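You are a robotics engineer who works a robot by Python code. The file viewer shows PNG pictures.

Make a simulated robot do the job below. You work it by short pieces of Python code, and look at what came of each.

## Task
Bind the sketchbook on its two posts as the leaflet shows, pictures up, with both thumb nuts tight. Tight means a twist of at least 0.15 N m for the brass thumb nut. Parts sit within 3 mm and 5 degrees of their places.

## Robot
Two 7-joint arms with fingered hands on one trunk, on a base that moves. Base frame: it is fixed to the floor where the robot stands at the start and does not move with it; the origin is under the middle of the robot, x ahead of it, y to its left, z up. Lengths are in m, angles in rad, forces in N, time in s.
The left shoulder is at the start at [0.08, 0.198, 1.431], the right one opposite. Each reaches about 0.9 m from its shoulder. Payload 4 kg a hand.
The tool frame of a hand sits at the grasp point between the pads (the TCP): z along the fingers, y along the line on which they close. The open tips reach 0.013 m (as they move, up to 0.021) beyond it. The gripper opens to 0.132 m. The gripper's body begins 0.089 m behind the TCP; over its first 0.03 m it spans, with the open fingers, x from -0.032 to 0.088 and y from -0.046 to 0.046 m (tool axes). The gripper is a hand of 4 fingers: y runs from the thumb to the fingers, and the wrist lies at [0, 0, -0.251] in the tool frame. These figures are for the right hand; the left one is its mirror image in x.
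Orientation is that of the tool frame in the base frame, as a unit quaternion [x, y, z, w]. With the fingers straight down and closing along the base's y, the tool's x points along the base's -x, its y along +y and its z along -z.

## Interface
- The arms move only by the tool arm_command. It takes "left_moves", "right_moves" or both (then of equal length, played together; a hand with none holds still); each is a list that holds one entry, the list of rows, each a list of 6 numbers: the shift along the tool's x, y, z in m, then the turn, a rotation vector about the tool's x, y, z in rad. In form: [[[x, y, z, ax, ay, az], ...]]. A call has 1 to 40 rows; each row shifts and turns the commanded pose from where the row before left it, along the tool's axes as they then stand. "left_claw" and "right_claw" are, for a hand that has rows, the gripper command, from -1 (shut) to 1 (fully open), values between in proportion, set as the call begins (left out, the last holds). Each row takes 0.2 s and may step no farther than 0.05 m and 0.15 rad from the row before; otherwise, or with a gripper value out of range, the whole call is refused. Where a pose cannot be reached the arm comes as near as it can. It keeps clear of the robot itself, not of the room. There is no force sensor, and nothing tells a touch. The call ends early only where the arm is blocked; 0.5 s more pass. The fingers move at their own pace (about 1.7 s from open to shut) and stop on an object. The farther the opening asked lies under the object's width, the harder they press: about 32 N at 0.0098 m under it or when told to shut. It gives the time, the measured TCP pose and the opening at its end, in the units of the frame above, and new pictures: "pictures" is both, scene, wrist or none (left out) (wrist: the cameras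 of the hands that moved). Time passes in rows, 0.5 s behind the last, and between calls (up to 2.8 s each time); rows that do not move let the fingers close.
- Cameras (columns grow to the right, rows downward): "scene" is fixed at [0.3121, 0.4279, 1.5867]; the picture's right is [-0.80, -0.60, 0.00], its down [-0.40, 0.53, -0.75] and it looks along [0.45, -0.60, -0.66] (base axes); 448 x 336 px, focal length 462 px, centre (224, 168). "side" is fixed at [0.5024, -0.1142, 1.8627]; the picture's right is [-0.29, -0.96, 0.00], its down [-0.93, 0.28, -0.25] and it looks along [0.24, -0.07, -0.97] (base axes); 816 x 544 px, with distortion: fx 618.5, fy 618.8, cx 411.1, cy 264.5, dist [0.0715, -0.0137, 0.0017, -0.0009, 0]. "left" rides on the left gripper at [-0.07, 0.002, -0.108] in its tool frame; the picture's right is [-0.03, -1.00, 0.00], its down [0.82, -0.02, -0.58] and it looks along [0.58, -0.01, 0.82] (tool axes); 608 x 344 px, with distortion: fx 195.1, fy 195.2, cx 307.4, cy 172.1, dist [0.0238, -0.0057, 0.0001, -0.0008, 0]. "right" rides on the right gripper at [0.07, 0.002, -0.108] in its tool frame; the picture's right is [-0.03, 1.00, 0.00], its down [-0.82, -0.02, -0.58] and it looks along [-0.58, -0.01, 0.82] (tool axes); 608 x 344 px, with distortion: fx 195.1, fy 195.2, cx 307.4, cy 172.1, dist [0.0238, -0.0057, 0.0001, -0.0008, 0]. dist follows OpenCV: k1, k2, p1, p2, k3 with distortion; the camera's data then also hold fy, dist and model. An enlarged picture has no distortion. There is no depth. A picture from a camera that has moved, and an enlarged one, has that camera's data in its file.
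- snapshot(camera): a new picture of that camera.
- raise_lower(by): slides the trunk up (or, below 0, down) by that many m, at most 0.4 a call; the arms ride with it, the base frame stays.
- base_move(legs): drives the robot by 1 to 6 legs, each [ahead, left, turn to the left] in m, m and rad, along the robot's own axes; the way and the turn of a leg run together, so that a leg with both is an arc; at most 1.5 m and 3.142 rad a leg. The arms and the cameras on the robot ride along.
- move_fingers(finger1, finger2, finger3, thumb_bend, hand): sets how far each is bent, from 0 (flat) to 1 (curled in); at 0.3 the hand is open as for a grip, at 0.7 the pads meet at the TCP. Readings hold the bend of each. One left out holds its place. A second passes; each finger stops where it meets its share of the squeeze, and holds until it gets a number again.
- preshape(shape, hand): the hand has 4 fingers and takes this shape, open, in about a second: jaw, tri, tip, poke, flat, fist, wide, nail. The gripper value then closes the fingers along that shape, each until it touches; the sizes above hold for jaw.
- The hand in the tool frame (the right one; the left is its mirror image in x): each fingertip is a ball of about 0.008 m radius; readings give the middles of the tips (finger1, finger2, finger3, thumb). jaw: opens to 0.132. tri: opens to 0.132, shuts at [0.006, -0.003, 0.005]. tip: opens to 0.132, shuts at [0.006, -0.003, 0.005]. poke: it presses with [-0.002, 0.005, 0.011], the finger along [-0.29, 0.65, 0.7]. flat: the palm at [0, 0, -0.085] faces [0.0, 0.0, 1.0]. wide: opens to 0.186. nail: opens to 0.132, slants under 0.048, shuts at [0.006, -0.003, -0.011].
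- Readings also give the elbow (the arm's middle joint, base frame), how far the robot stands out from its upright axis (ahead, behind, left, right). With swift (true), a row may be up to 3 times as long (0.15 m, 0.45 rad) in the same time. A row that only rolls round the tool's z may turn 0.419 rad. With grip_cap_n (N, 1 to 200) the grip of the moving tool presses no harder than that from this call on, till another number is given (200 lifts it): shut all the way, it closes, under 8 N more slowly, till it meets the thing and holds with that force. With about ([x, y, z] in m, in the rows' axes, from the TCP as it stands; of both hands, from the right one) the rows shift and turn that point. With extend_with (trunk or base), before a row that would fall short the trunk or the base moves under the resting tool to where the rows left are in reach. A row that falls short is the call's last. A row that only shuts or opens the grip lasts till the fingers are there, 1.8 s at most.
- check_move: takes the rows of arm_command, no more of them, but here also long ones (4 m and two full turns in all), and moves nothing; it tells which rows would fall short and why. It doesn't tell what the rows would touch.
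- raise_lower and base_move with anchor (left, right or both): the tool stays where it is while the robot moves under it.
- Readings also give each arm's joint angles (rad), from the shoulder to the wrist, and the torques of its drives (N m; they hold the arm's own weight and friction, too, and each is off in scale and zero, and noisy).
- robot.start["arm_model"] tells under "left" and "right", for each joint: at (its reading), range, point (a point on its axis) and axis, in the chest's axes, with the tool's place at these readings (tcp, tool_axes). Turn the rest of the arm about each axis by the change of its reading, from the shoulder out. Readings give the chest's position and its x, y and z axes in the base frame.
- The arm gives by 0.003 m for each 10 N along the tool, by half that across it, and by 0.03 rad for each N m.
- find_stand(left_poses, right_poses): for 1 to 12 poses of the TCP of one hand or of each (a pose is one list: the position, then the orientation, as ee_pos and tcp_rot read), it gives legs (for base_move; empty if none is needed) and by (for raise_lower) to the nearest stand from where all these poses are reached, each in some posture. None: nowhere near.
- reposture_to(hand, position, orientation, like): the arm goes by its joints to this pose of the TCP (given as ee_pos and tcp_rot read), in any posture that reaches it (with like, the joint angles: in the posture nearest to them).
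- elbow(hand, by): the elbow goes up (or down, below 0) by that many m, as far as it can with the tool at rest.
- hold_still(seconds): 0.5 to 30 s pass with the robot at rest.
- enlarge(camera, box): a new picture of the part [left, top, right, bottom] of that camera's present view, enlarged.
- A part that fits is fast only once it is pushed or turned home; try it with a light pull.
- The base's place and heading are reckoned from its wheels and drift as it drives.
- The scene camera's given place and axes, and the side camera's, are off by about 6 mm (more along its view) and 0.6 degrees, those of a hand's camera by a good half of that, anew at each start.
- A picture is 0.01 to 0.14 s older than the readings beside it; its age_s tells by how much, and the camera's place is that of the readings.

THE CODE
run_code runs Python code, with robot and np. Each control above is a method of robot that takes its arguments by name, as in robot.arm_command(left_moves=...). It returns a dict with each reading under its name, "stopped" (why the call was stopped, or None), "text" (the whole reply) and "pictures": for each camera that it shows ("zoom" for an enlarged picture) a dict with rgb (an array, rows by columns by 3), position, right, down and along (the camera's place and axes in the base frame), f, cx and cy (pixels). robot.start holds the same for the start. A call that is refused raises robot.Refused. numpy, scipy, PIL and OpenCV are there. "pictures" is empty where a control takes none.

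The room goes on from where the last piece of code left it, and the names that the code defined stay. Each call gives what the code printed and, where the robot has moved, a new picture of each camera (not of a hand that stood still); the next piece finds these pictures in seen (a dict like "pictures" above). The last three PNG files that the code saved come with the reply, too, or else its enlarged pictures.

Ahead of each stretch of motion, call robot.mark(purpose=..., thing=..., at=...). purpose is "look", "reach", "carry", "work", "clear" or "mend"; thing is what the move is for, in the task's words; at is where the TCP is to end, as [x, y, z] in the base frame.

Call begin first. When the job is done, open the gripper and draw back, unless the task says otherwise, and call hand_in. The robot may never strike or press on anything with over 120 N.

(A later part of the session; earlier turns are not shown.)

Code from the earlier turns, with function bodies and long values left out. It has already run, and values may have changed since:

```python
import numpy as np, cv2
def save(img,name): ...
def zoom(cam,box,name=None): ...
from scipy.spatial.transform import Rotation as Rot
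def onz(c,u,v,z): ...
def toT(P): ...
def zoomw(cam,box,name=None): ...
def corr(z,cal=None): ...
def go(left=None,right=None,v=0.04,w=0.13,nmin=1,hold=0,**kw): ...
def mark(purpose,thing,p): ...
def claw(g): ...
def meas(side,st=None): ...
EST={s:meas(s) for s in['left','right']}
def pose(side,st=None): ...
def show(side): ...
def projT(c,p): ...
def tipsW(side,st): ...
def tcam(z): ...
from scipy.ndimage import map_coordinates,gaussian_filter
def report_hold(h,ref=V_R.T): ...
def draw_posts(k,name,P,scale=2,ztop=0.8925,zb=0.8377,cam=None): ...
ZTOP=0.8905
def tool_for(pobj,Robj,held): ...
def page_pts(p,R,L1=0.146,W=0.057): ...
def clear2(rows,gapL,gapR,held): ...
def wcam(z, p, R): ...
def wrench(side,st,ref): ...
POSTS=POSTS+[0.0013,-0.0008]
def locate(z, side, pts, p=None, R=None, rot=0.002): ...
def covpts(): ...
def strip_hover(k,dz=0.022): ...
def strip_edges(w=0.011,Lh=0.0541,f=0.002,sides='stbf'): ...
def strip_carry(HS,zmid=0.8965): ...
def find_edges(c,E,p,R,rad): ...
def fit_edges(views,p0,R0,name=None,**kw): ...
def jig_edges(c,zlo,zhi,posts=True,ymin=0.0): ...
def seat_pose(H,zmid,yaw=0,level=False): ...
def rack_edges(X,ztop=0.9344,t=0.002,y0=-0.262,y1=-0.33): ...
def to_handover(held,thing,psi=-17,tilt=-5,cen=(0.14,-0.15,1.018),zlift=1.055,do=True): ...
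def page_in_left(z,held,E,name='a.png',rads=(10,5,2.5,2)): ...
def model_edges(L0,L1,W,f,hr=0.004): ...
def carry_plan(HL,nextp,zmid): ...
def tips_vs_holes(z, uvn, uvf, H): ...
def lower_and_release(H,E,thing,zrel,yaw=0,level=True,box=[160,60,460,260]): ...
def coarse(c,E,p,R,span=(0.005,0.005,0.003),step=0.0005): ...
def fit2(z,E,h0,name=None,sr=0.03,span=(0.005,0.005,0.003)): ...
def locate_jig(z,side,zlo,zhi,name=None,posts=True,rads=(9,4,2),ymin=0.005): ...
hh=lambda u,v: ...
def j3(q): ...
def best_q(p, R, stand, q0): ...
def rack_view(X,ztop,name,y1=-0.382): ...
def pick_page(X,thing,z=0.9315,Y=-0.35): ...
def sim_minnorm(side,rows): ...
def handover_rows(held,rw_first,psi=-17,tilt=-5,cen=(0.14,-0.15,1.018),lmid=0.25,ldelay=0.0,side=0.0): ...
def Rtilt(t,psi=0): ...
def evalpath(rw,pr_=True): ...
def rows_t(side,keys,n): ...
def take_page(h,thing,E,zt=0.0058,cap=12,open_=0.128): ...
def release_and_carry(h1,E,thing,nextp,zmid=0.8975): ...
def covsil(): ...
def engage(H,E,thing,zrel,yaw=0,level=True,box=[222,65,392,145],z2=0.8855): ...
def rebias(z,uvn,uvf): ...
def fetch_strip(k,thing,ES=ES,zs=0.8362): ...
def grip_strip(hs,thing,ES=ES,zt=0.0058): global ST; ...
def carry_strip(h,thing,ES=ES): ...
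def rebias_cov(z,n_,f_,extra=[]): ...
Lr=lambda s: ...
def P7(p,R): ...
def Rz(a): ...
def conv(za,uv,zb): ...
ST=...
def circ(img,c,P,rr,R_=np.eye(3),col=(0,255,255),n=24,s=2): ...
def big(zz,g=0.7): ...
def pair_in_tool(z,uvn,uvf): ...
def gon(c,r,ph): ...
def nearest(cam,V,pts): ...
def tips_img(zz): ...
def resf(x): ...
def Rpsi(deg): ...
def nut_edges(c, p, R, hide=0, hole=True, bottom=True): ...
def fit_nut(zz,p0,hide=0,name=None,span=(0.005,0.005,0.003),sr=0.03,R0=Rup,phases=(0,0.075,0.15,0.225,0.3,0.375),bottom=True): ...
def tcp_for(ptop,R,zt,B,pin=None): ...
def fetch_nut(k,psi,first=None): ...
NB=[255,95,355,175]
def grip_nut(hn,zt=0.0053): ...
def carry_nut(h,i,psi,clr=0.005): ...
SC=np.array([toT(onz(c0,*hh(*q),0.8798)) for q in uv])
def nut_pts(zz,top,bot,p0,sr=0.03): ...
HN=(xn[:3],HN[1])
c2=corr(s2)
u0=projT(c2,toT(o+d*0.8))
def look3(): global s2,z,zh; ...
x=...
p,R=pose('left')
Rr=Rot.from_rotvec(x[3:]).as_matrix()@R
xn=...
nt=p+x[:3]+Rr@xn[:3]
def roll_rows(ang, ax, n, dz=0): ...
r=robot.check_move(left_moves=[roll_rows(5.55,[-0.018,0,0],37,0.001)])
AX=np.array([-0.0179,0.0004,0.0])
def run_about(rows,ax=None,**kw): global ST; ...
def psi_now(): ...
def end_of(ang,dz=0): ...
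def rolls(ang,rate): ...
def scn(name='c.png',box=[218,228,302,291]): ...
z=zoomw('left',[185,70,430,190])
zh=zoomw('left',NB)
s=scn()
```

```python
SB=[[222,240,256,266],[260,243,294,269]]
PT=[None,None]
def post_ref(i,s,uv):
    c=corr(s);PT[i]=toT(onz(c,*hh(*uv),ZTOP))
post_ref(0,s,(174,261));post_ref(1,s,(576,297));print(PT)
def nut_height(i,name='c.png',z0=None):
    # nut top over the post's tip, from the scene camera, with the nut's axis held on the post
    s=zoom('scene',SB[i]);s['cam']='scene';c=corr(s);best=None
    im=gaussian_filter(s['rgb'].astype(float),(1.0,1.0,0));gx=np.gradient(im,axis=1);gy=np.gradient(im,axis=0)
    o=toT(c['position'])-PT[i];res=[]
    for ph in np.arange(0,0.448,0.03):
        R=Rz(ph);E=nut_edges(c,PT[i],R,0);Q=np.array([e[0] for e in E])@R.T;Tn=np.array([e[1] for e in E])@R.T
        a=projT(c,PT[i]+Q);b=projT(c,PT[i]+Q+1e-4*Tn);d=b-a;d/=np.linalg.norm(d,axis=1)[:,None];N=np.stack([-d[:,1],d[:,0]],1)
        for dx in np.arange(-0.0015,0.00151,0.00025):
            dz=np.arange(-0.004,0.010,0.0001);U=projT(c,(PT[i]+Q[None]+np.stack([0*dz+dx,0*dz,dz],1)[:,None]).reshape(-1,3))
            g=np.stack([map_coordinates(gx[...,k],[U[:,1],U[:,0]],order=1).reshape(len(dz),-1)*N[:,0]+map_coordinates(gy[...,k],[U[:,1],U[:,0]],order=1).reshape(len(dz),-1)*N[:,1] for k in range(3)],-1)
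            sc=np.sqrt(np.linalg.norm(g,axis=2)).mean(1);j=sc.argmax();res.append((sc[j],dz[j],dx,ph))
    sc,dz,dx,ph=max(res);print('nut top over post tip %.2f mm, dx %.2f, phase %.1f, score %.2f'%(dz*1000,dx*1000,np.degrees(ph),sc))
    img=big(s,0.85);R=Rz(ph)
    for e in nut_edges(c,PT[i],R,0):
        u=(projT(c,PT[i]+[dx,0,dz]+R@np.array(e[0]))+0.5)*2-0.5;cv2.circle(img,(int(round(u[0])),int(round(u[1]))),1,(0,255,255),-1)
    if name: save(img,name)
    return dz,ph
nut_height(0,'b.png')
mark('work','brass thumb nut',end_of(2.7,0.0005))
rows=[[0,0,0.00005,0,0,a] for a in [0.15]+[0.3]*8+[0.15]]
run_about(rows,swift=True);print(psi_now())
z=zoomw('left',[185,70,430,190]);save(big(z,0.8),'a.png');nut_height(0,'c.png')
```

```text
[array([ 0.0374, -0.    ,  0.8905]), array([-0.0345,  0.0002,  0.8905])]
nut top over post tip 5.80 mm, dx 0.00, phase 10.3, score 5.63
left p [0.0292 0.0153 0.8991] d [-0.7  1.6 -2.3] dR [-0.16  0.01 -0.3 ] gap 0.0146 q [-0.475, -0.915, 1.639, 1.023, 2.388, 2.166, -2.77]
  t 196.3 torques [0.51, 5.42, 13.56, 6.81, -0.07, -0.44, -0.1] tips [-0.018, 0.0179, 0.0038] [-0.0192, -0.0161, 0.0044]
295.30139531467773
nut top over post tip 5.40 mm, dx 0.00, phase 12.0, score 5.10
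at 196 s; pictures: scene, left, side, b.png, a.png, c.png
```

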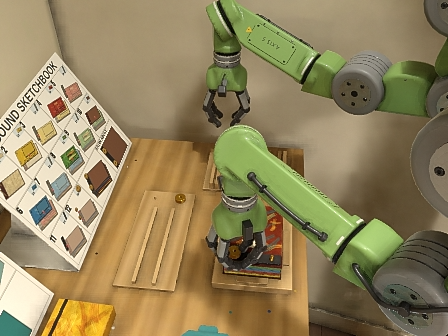

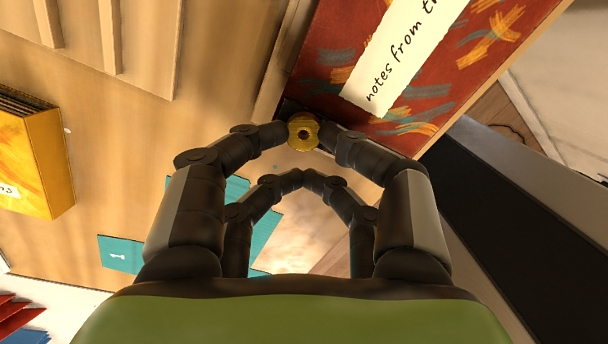

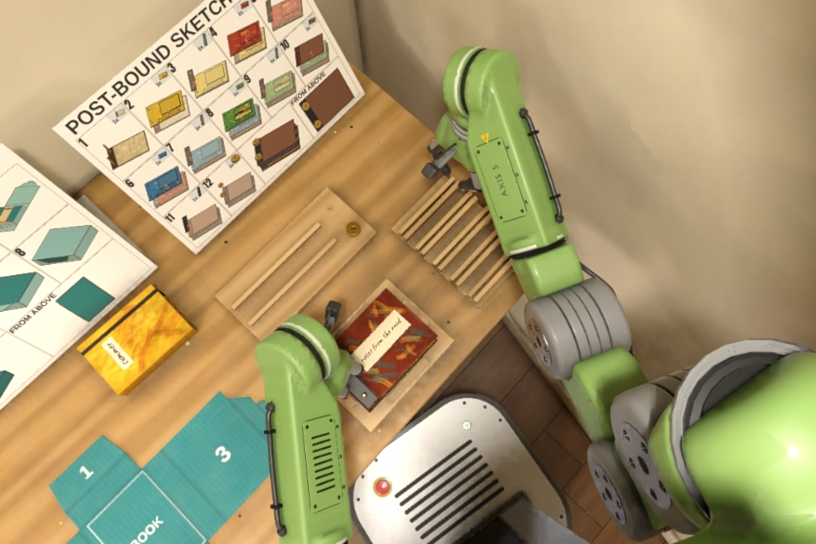

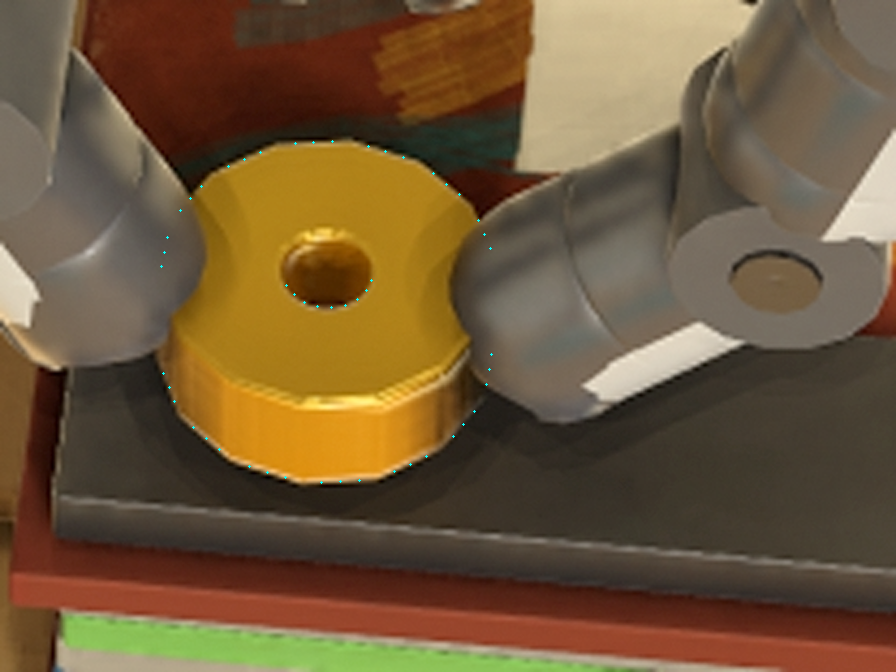

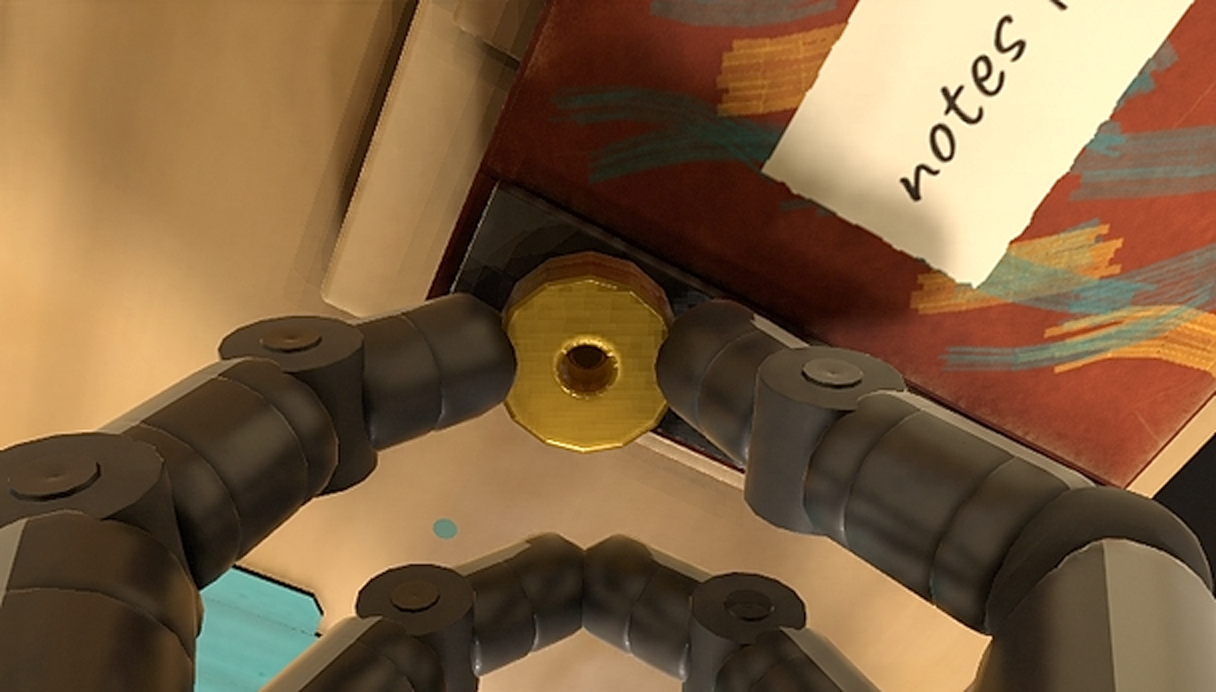

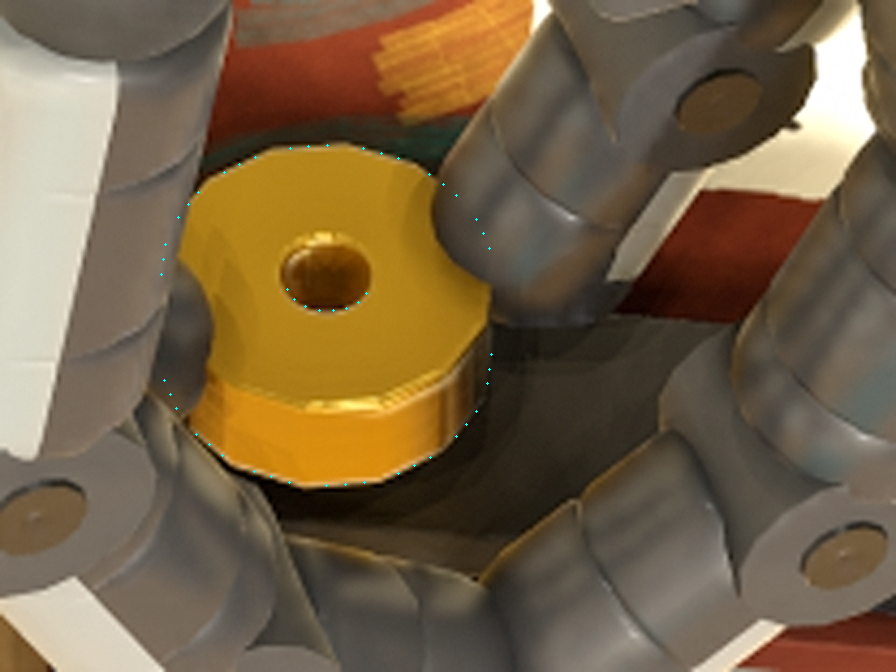

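```python
def prof(ang,rate=0.42):
    n=int(np.ceil(abs(ang)/rate+1-1e-9));w=np.ones(n);w[0]=w[-1]=0.5;return list(ang*w/w.sum())
def back(ang,dz=0.0,shift=(0,0)):
    R=pose('left')[1];d=R.T@np.array([shift[0],shift[1],0]);A=prof(-ang,0.44)
    mark('work','brass thumb nut',end_of(-ang,dz))
    rows=[[0.]*6]+[[0,0,dz/len(A),0,0,float(a)] for a in A];rows[1][0]=float(d[0]);rows[1][1]=float(d[1])
    run_about(rows,swift=True,left_claw=claw(0.034))
def stroke(ang,dz=0.0,gap=0.018,rate=0.4,cap=14):
    A=prof(ang,rate);mark('work','brass thumb nut',end_of(ang,dz))
    run_about([[0.]*6]+[[0,0,dz/len(A),0,0,float(a)] for a in A],swift=True,left_claw=claw(gap),grip_cap_n=cap)
back(5.5);print(psi_now());nut_height(0,'b.png')
zh=zoomw('left',NB);hq=fit_nut(zh,[-0.018,0,0.004],span=(0.003,0.003,0.003),hide=20,sr=0.01,name='a.png')
```

```text
left p [0.0425 0.0176 0.8996] d [-1.1  2.9 -1.8] dR [ 0.15 -0.07  0.31] gap 0.0348 q [-0.447, -0.45, 0.887, 1.578, 1.99, 2.702, 2.316]
  t 200.6 torques [0.74, 5.98, 11.62, 5.76, -0.09, 0.12, -0.14] tips [-0.0177, 0.0255, 0.0053] [-0.0192, -0.0251, 0.0057]
250.4281826366305
nut top over post tip 5.30 mm, dx 0.00, phase 12.0, score 4.97
nut top in tool [-18.28  -0.09   3.29] tilt [0.4 0.3] phase 7.5 score 0.94
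at 201 s; pictures: scene, left, side, b.png, a.png
```

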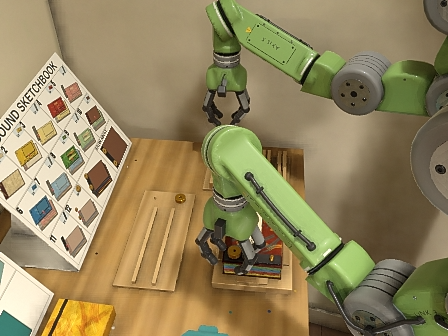

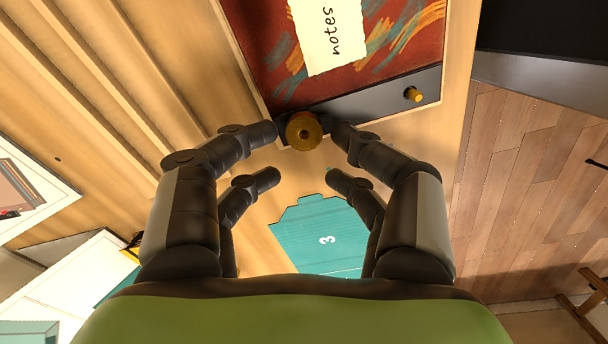

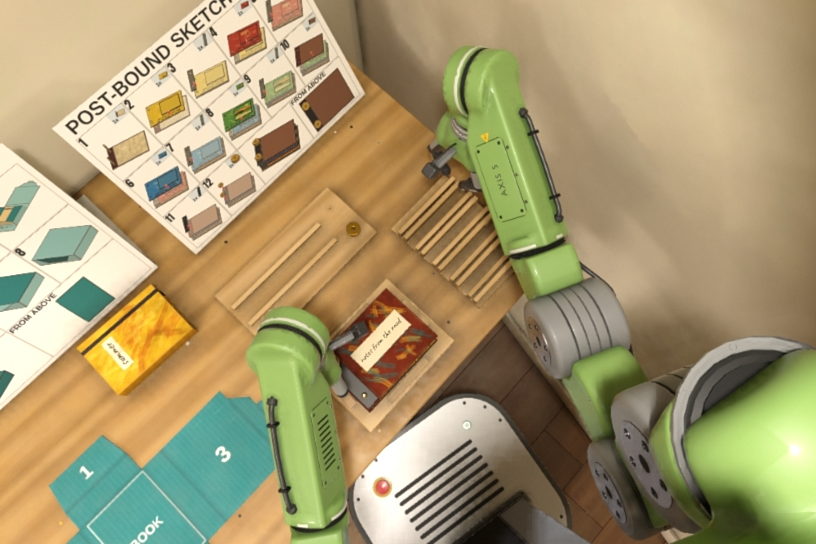

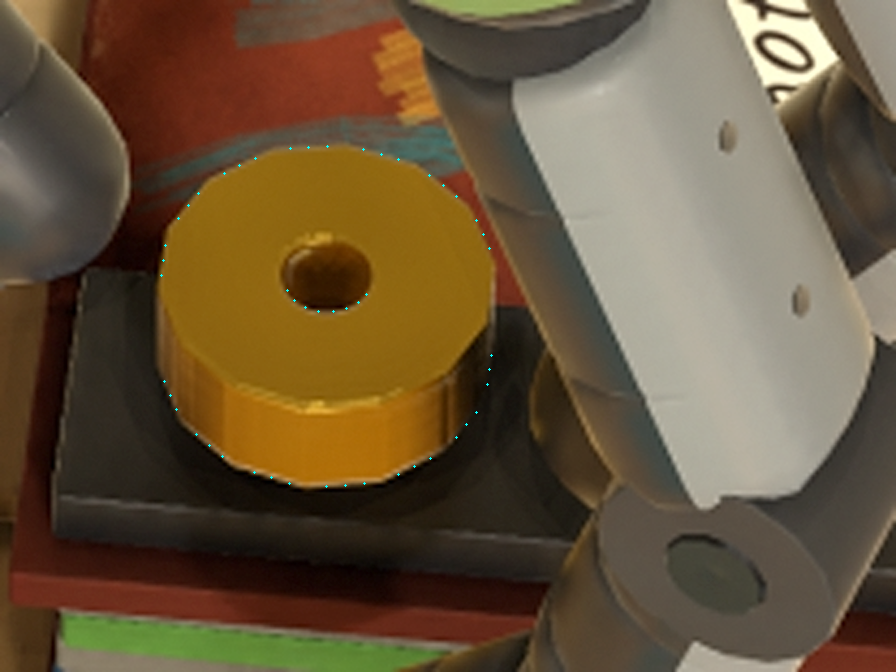

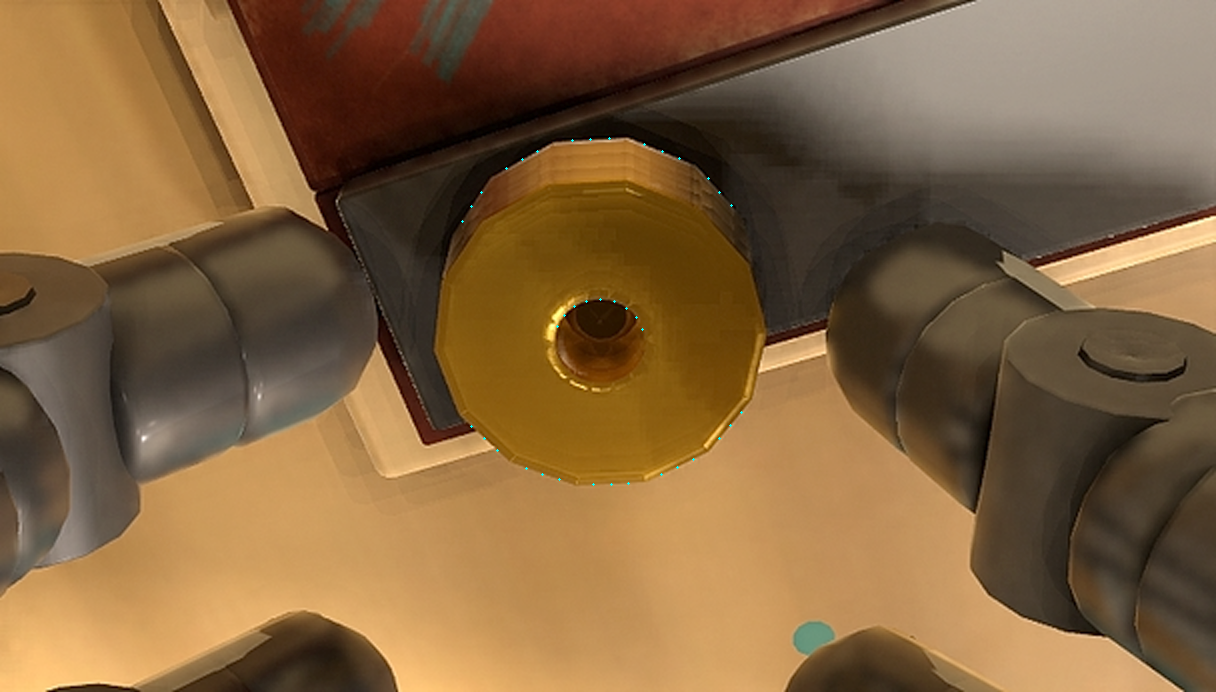

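```python
stroke(5.6,0.0006);print(psi_now());nut_height(0,'b.png')
back(6.0,0.0);print(psi_now());nut_height(0,'c.png')
zh=zoomw('left',NB);hq=fit_nut(zh,[-0.018,0,0.004],span=(0.003,0.003,0.003),hide=20,sr=0.01,name='a.png')
```

```text
left p [0.0308 0.0146 0.8986] d [-0.8  0.2 -2.2] dR [ 0.18  0.15 -0.22] gap 0.0181 q [-0.475, -0.866, 1.569, 1.08, 2.342, 2.234, -2.913]
  t 205.0 torques [-0.9, 4.9, 13.75, 5.91, 0.41, -0.05, -0.15] tips [-0.0178, 0.0183, 0.0048] [-0.0182, -0.0177, 0.005]
289.5718173633696
nut top over post tip 4.50 mm, dx 0.25, phase 13.8, score 5.82
left p [0.0355 0.0164 0.8987] d [-0.9  0.9 -2.1] dR [ 0.06 -0.1   0.4 ] gap 0.0333 q [-0.461, -0.384, 0.735, 1.702, 1.883, 2.819, 2.625]
  t 209.5 torques [-0.55, 5.68, 10.41, 5.86, -0.13, 0.05, -0.11] tips [-0.0181, 0.0251, 0.0053] [-0.0176, -0.0254, 0.0048]
273.3464944418635
nut top over post tip 4.50 mm, dx 0.25, phase 12.0, score 5.94
nut top in tool [-16.89   0.28   4.  ] tilt [ 0.2 -0.1] phase 4.2 score 0.69
at 209 s; pictures: scene, left, side, b.png, c.png, a.png
```

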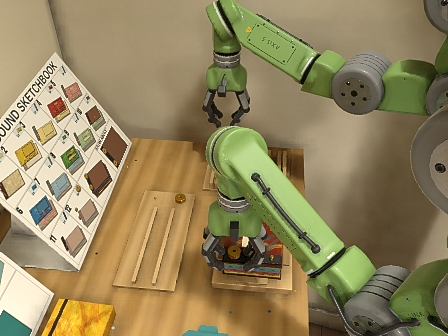

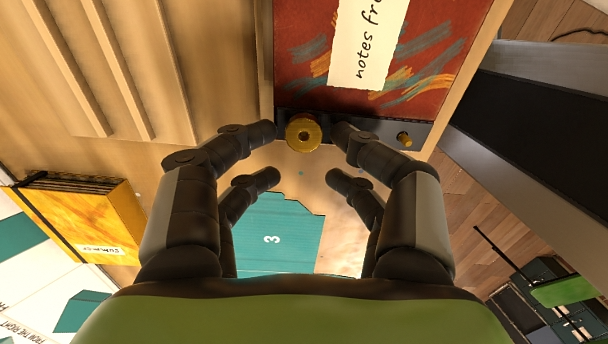

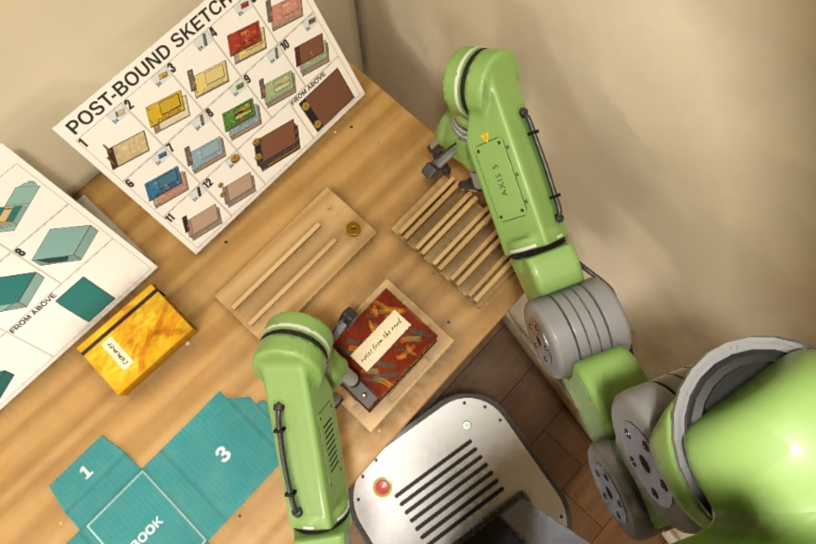

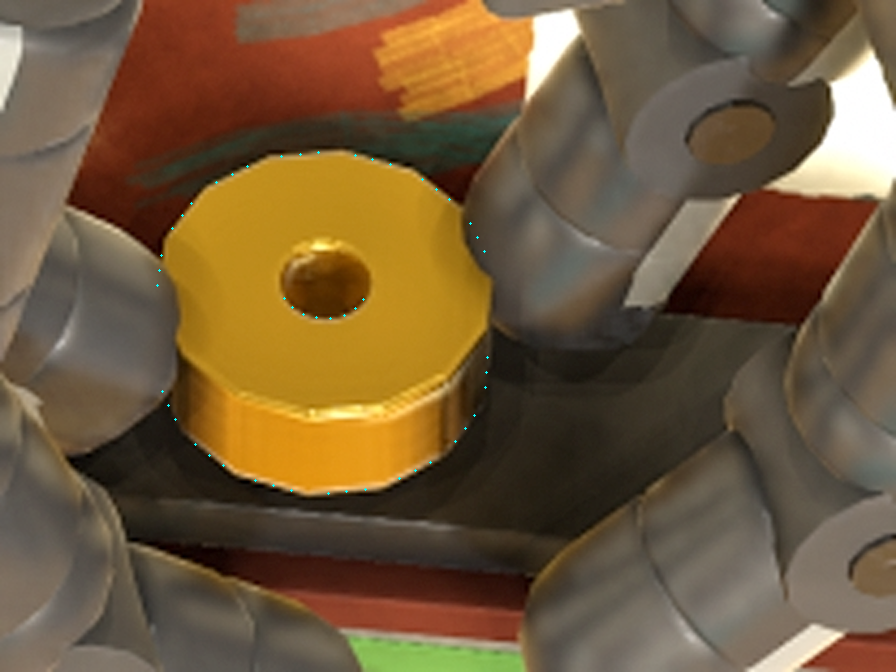

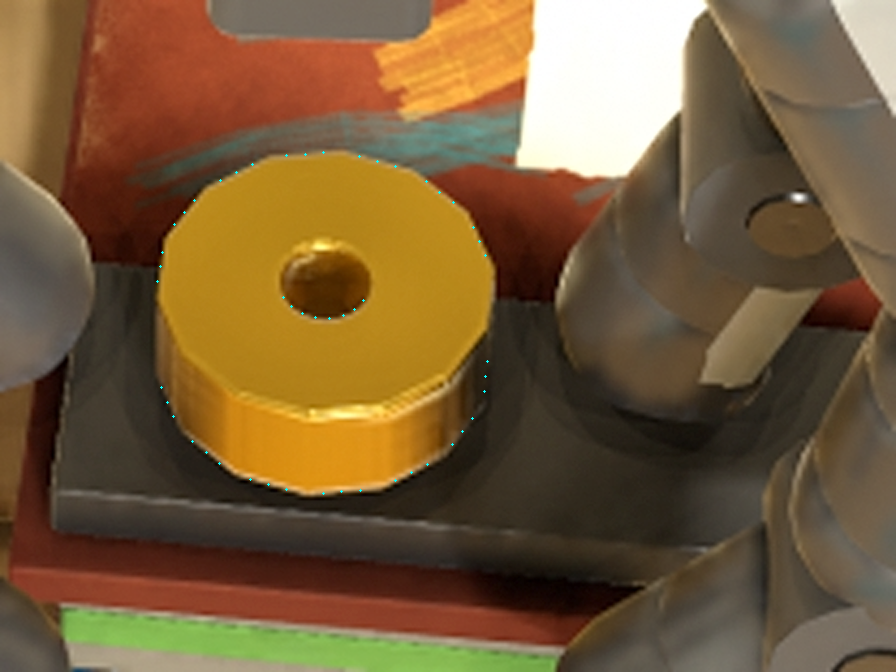

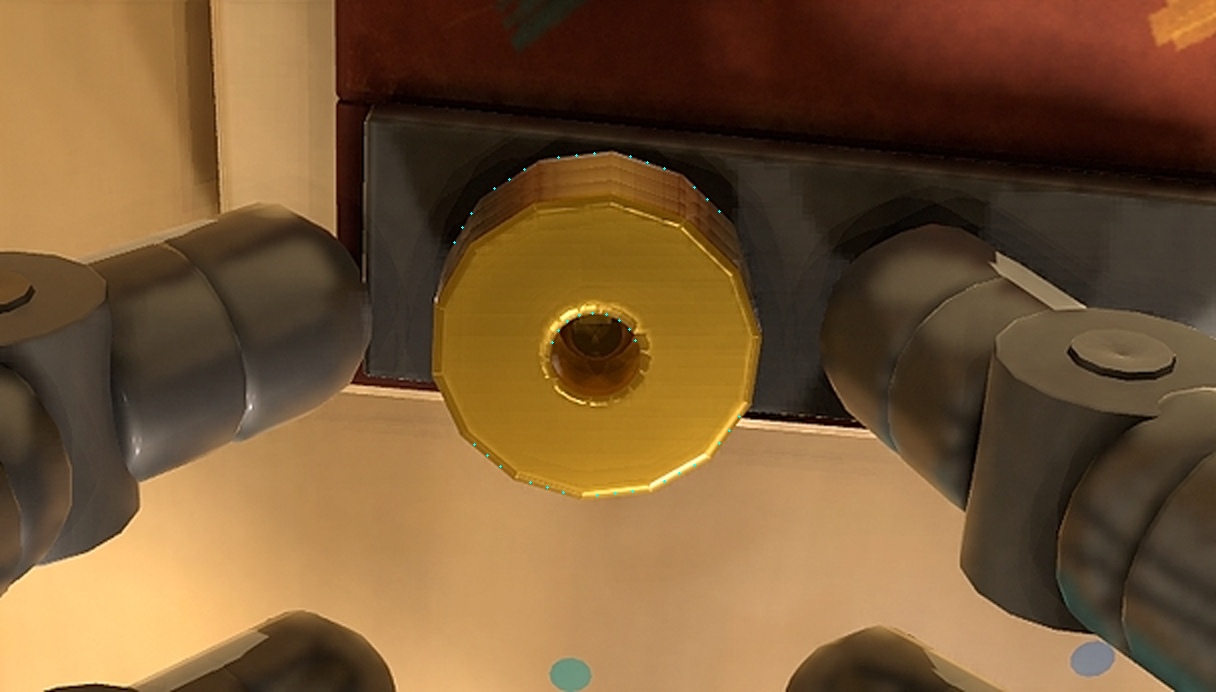

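```python
def rundown(i,n,h,ang=6.0,dz=0.0008,lastback=True):
    for k in range(n):
        stroke(ang,dz)
        if ST['stopped']: break
        if k==n-1 and not lastback: h2,_=nut_height(i,'c.png');return h2
        back(ang)
        if ST['stopped']: break
        h2,_=nut_height(i,'c.png');zh=zoomw('left',NB);hq=fit_nut(zh,[-0.018,0,0.004],span=(0.003,0.003,0.003),hide=20,sr=0.01,name='a.png')
        if not(0.0004<h-h2<0.0016) or np.linalg.norm(hq[0][:2]-AX[:2])>0.0025 or not(0.0015<hq[0][2]<0.0056): print('look');return h2
        h=h2
    return h
hcur=rundown(0,4,0.0045)
```

```text
left p [0.0304 0.0138 0.8963] d [-1.1 -0.6 -3.7] dR [-0.16  0.02 -0.22] gap 0.0187 q [-0.476, -0.831, 1.497, 1.121, 2.344, 2.236, -2.913]
  t 213.8 torques [-0.55, 4.96, 12.96, 7.22, 0.49, 0.14, -0.14] tips [-0.0173, 0.0191, 0.0056] [-0.0193, -0.0179, 0.0051]
left p [0.0344 0.016  0.8973] d [-2.1  0.5 -2.7] dR [ 0.06 -0.1   0.15] gap 0.0341 q [-0.463, -0.323, 0.618, 1.773, 1.824, 2.882, 2.564]
  t 218.3 torques [0.19, 6.52, 10.61, 6.23, -0.05, 0.0, -0.05] tips [-0.0182, 0.026, 0.0045] [-0.0182, -0.0252, 0.005]
nut top over post tip 3.60 mm, dx 0.00, phase 0.0, score 6.06
nut top in tool [-17.04   0.61   3.7 ] tilt [ 0.1 -0.2] phase 15.1 score 0.72
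left p [0.0297 0.0155 0.8961] d [-1.8  1.1 -3.1] dR [ 0.09  0.07 -0.22] gap 0.017 q [-0.471, -0.848, 1.518, 1.094, 2.363, 2.203, -2.896]
  t 222.8 torques [-0.28, 5.86, 13.43, 7.96, 0.05, -0.02, -0.09] tips [-0.0176, 0.0175, 0.0048] [-0.0184, -0.0158, 0.005]
left p [0.0352 0.0274 0.8927] d [-1.3 11.9 -6.5] dR [ 0.32 -0.08 -0.62] gap 0.0346 q [-0.45, -0.29, 0.534, 1.817, 1.813, 2.883, 2.531]
  t 227.3 torques [-5.56, 13.3, 13.07, 7.36, 3.97, 3.56, 0.68] tips [-0.0184, 0.0249, 0.005] [-0.0131, -0.0253, 0.0046]
nut top over post tip 3.00 mm, dx -1.50, phase 5.2, score 2.43
nut top in tool [-21.29   2.76   6.78] tilt [ 0.2 -0.2] phase 8.6 score 0.13
look
at 227 s; pictures: scene, right, left, side, c.png, a.png
```

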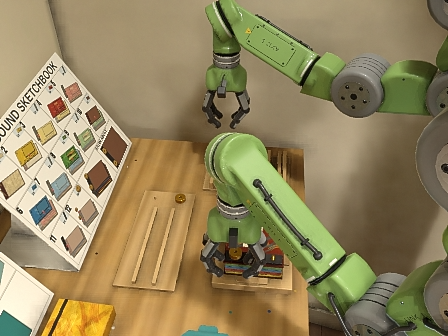

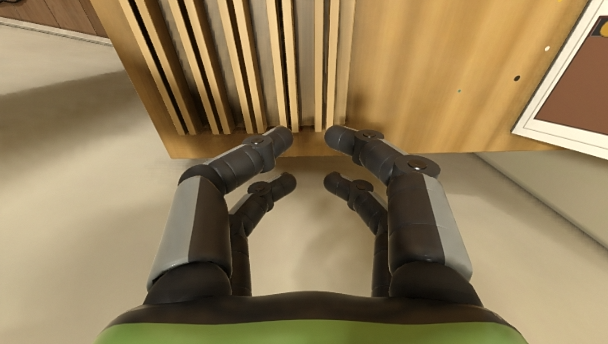

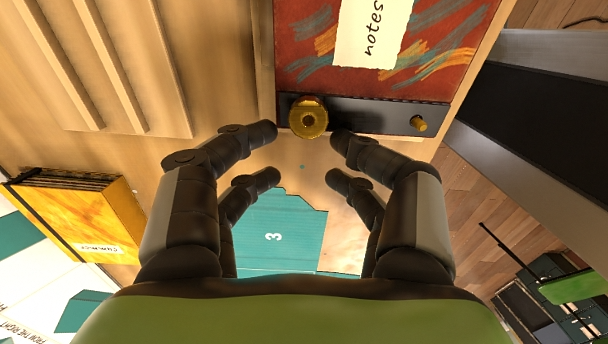

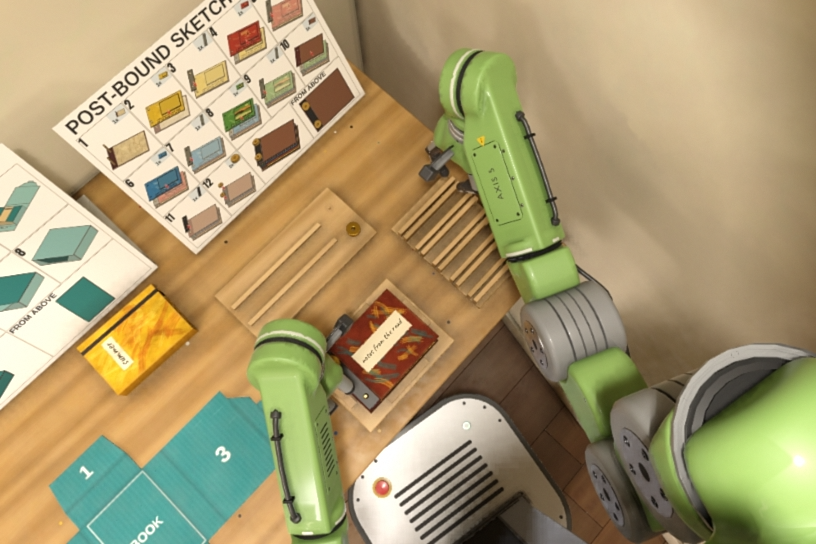

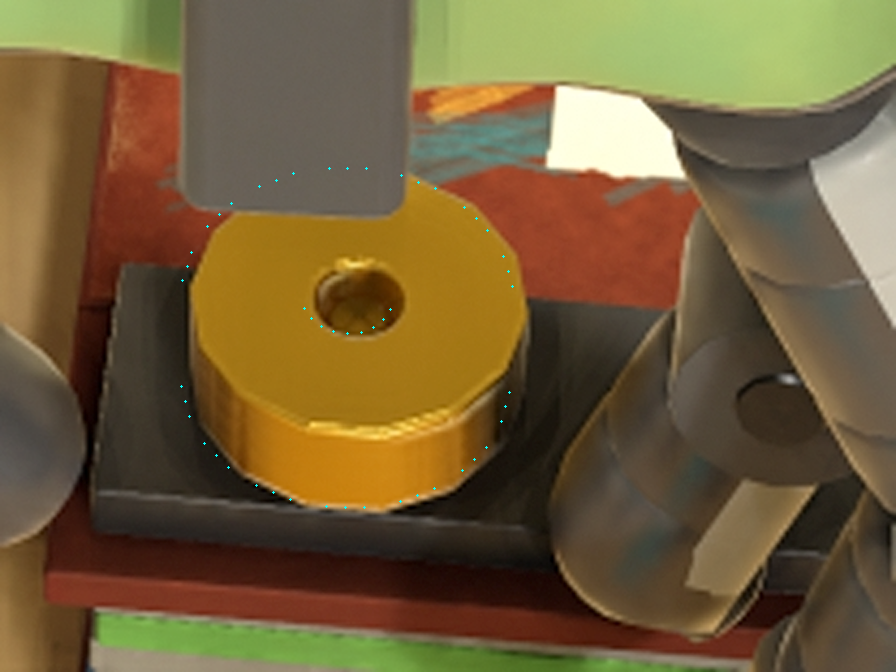

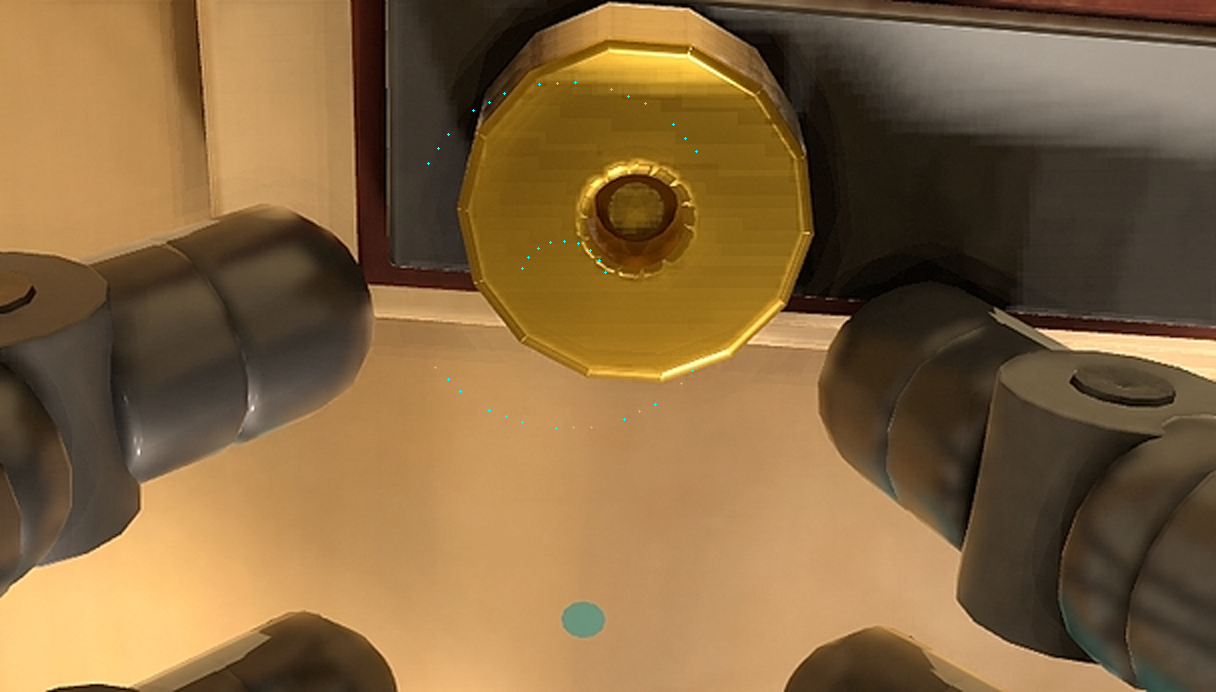

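```python
print(ST['text'][:2500])
ref={'left_joint torques':[0.19,6.3,10.5,6.1,-0.05,0.0,-0.08]}
print('force',wrench('left',ST,ref));show('right');s=scn('b.png')
```

```text
clock: 227.3
left_ee_pos: [0.6112, 0.0018, 0.8927]
left_tcp_rot: [0.477, 0.879, 0.002, -0.002]
left_finger_gap: 0.0346
left_shape: jaw
left_bend: [0.6, 0.6, 0.6, 0.59]
left_fingertips: [[-0.0184, 0.0249, 0.005], [0.0178, 0.025, 0.0055], [0.0186, -0.025, 0.0049], [-0.0131, -0.0253, 0.0046]]
left_joint angles: [-0.45, -0.29, 0.534, 1.817, 1.813, 2.883, 2.531]
left_joint torques: [-5.56, 13.3, 13.07, 7.36, 3.97, 3.56, 0.68]
left_elbow: [0.3278, 0.0335, 1.0351]
right_ee_pos: [0.8517, -0.3014, 0.9506]
right_tcp_rot: [0.497, 0.868, 0.0, 0.002]
right_finger_gap: 0.0207
right_shape: jaw
right_bend: [0.64, 0.64, 0.64, 0.64]
right_fingertips: [[0.018, 0.0176, 0.0053], [-0.0181, 0.0181, 0.0044], [-0.0179, -0.0177, 0.0056], [0.0192, -0.0188, 0.0044]]
right_joint angles: [0.237, -0.222, 1.309, 0.806, 2.217, 2.423, 1.763]
right_joint torques: [0.27, 12.0, 12.92, 6.87, 0.05, 0.14, -0.12]
right_elbow: [0.5543, -0.327, 1.1406]
left joints allow a turn about the tool's z of: [6.109, -0.349]
trunk travel left (down, up): [-0.755, 0.085]
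robot x, y, heading: [0.2839, -0.174, 0.314]
stands out: [0.561, 0.275, 0.294, 0.35]
chest position: [0.2851, -0.1697, 1.3497]
chest axes: [[0.951, 0.3092, 0.0002], [-0.3092, 0.951, -0.0037], [-0.0014, 0.0035, 1.0]]
force [-3.3181 26.7234  6.4138]
right p [ 0.0899 -0.3558  0.9506] d [-0.1  4.2  0.6] dR [-0.2  -0.11  0.11] gap 0.0207 q [0.237, -0.222, 1.309, 0.806, 2.217, 2.423, 1.763]
at 227 s; pictures: b.png
```

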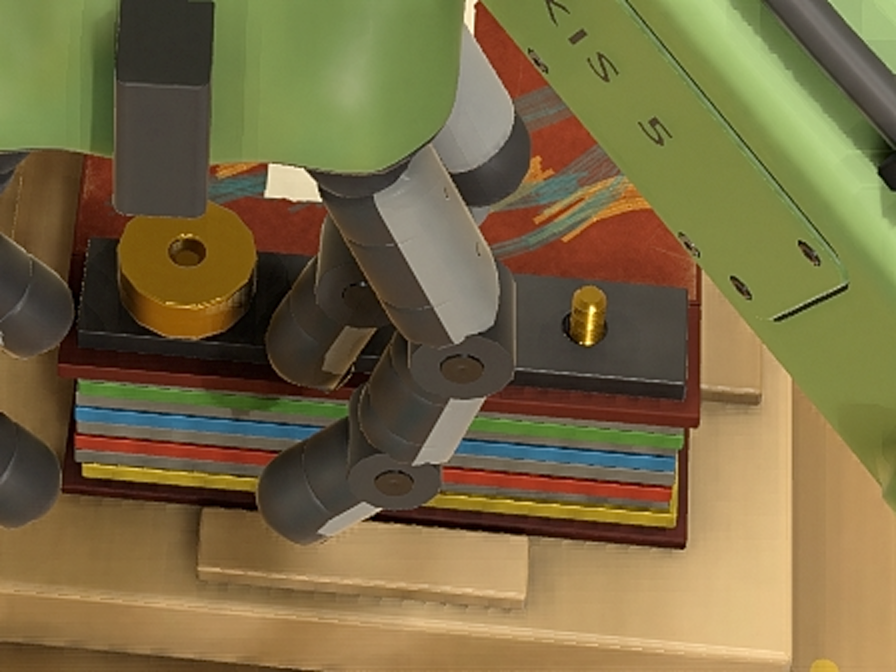

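```python
p,R=pose('left');c_=p+R@AX;print(c_)
def at_axis(c,psi): R=Rpsi(psi);return (np.array(c)-R@AX,R)
wp=[at_axis(c_+[0,0.005,0.001],265)+(0.006,),at_axis(c_+[0,0.006,0.006],254)+(0.006,),at_axis(c_+[0,0,0.013],240)+(0.006,)]
mark('mend','brass thumb nut',wp[-1][0]);go(left=wp,sync=0)
print(ST['left_fingertips'],wrench('left',ST,ref),ST['chest position']);s=scn('b.png')
```

```text
[ 0.0379 -0.0023  0.8992]
left p [0.0451 0.0126 0.9085] d [-1.4 -0.8 -3.7] dR [0.11 0.03 0.35] gap 0.0331 q [-0.45, -0.358, 0.754, 1.66, 1.864, 2.84, 2.012]
[[-0.0184, 0.0249, 0.005], [0.0178, 0.025, 0.0055], [0.0186, -0.025, 0.0049], [-0.0187, -0.0246, 0.0046]] [-1.1799  1.0126  0.8907] [0.2892, -0.174, 1.3485]
at 229 s; pictures: scene, right, left, side, b.png
```

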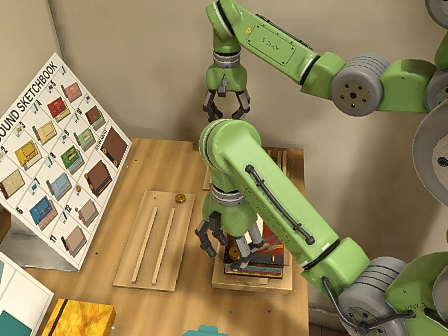

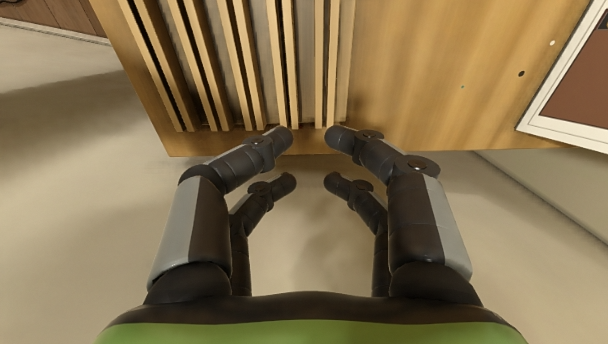

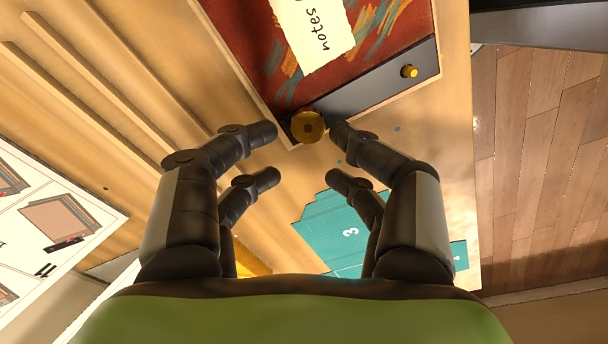

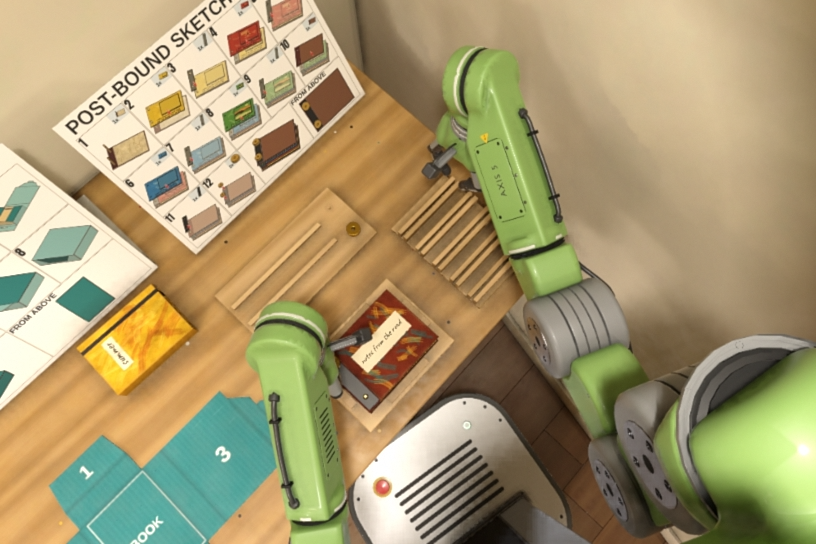

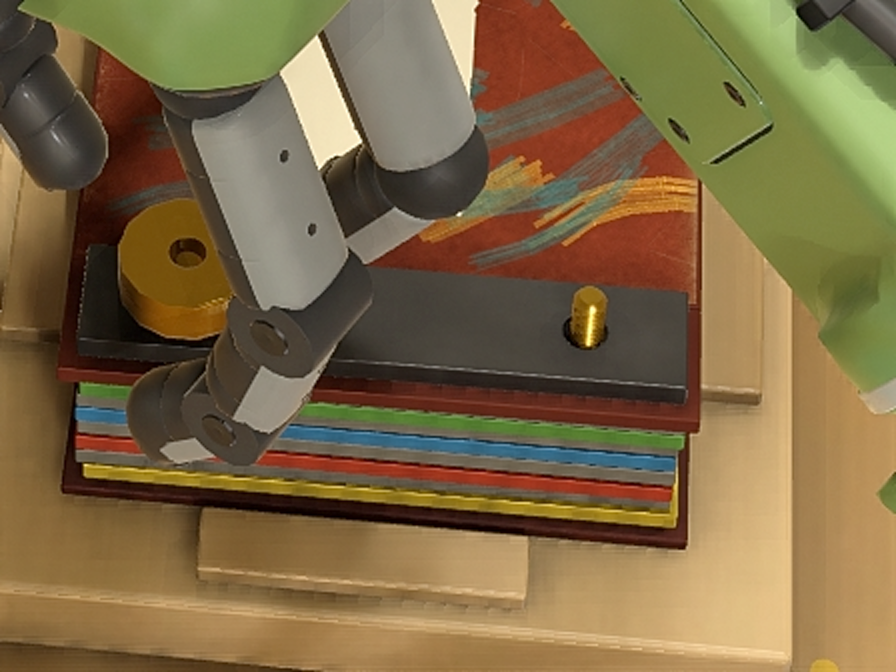

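```python
c0=np.array(ST['chest position']);m0=meas('left')
mark('mend','brass thumb nut',pose('left')[0])
ST=robot.raise_lower(by=0.072,anchor='left');print(ST['stopped'],np.array(ST['chest position'])-c0,ST['trunk travel left (down, up)'])
show('left');EST['right']=(meas('right')[0],EST['right'][1]);show('right');print(meas('left')[0]-m0[0])
zh=zoomw('left',NB);hq=fit_nut(zh,[-0.018,-0.002,0.016],span=(0.005,0.005,0.005),hide=25,sr=0.01,name='a.png')
s=scn('b.png')
```

```text
None [ 0.0006 -0.0012  0.02  ] [-0.777, 0.063]
left p [0.0445 0.0129 0.908 ] d [-2.  -0.5 -4.2] dR [0.11 0.03 0.19] gap 0.0328 q [-0.45, -0.346, 0.693, 1.656, 2.014, 2.672, 2.161]
right p [ 0.0914 -0.3589  0.9841] d [0. 0. 0.] dR [-0.04 -0.16 -0.05] gap 0.0207 q [0.237, -0.239, 1.393, 0.752, 2.199, 2.445, 1.747]
[-0.0006  0.0004 -0.0005]
nut top in tool [-18.07  -2.77  12.98] tilt [-0.2  0.2] phase 8.5 score 0.87
at 232 s; pictures: scene, right, side, a.png, b.png
```

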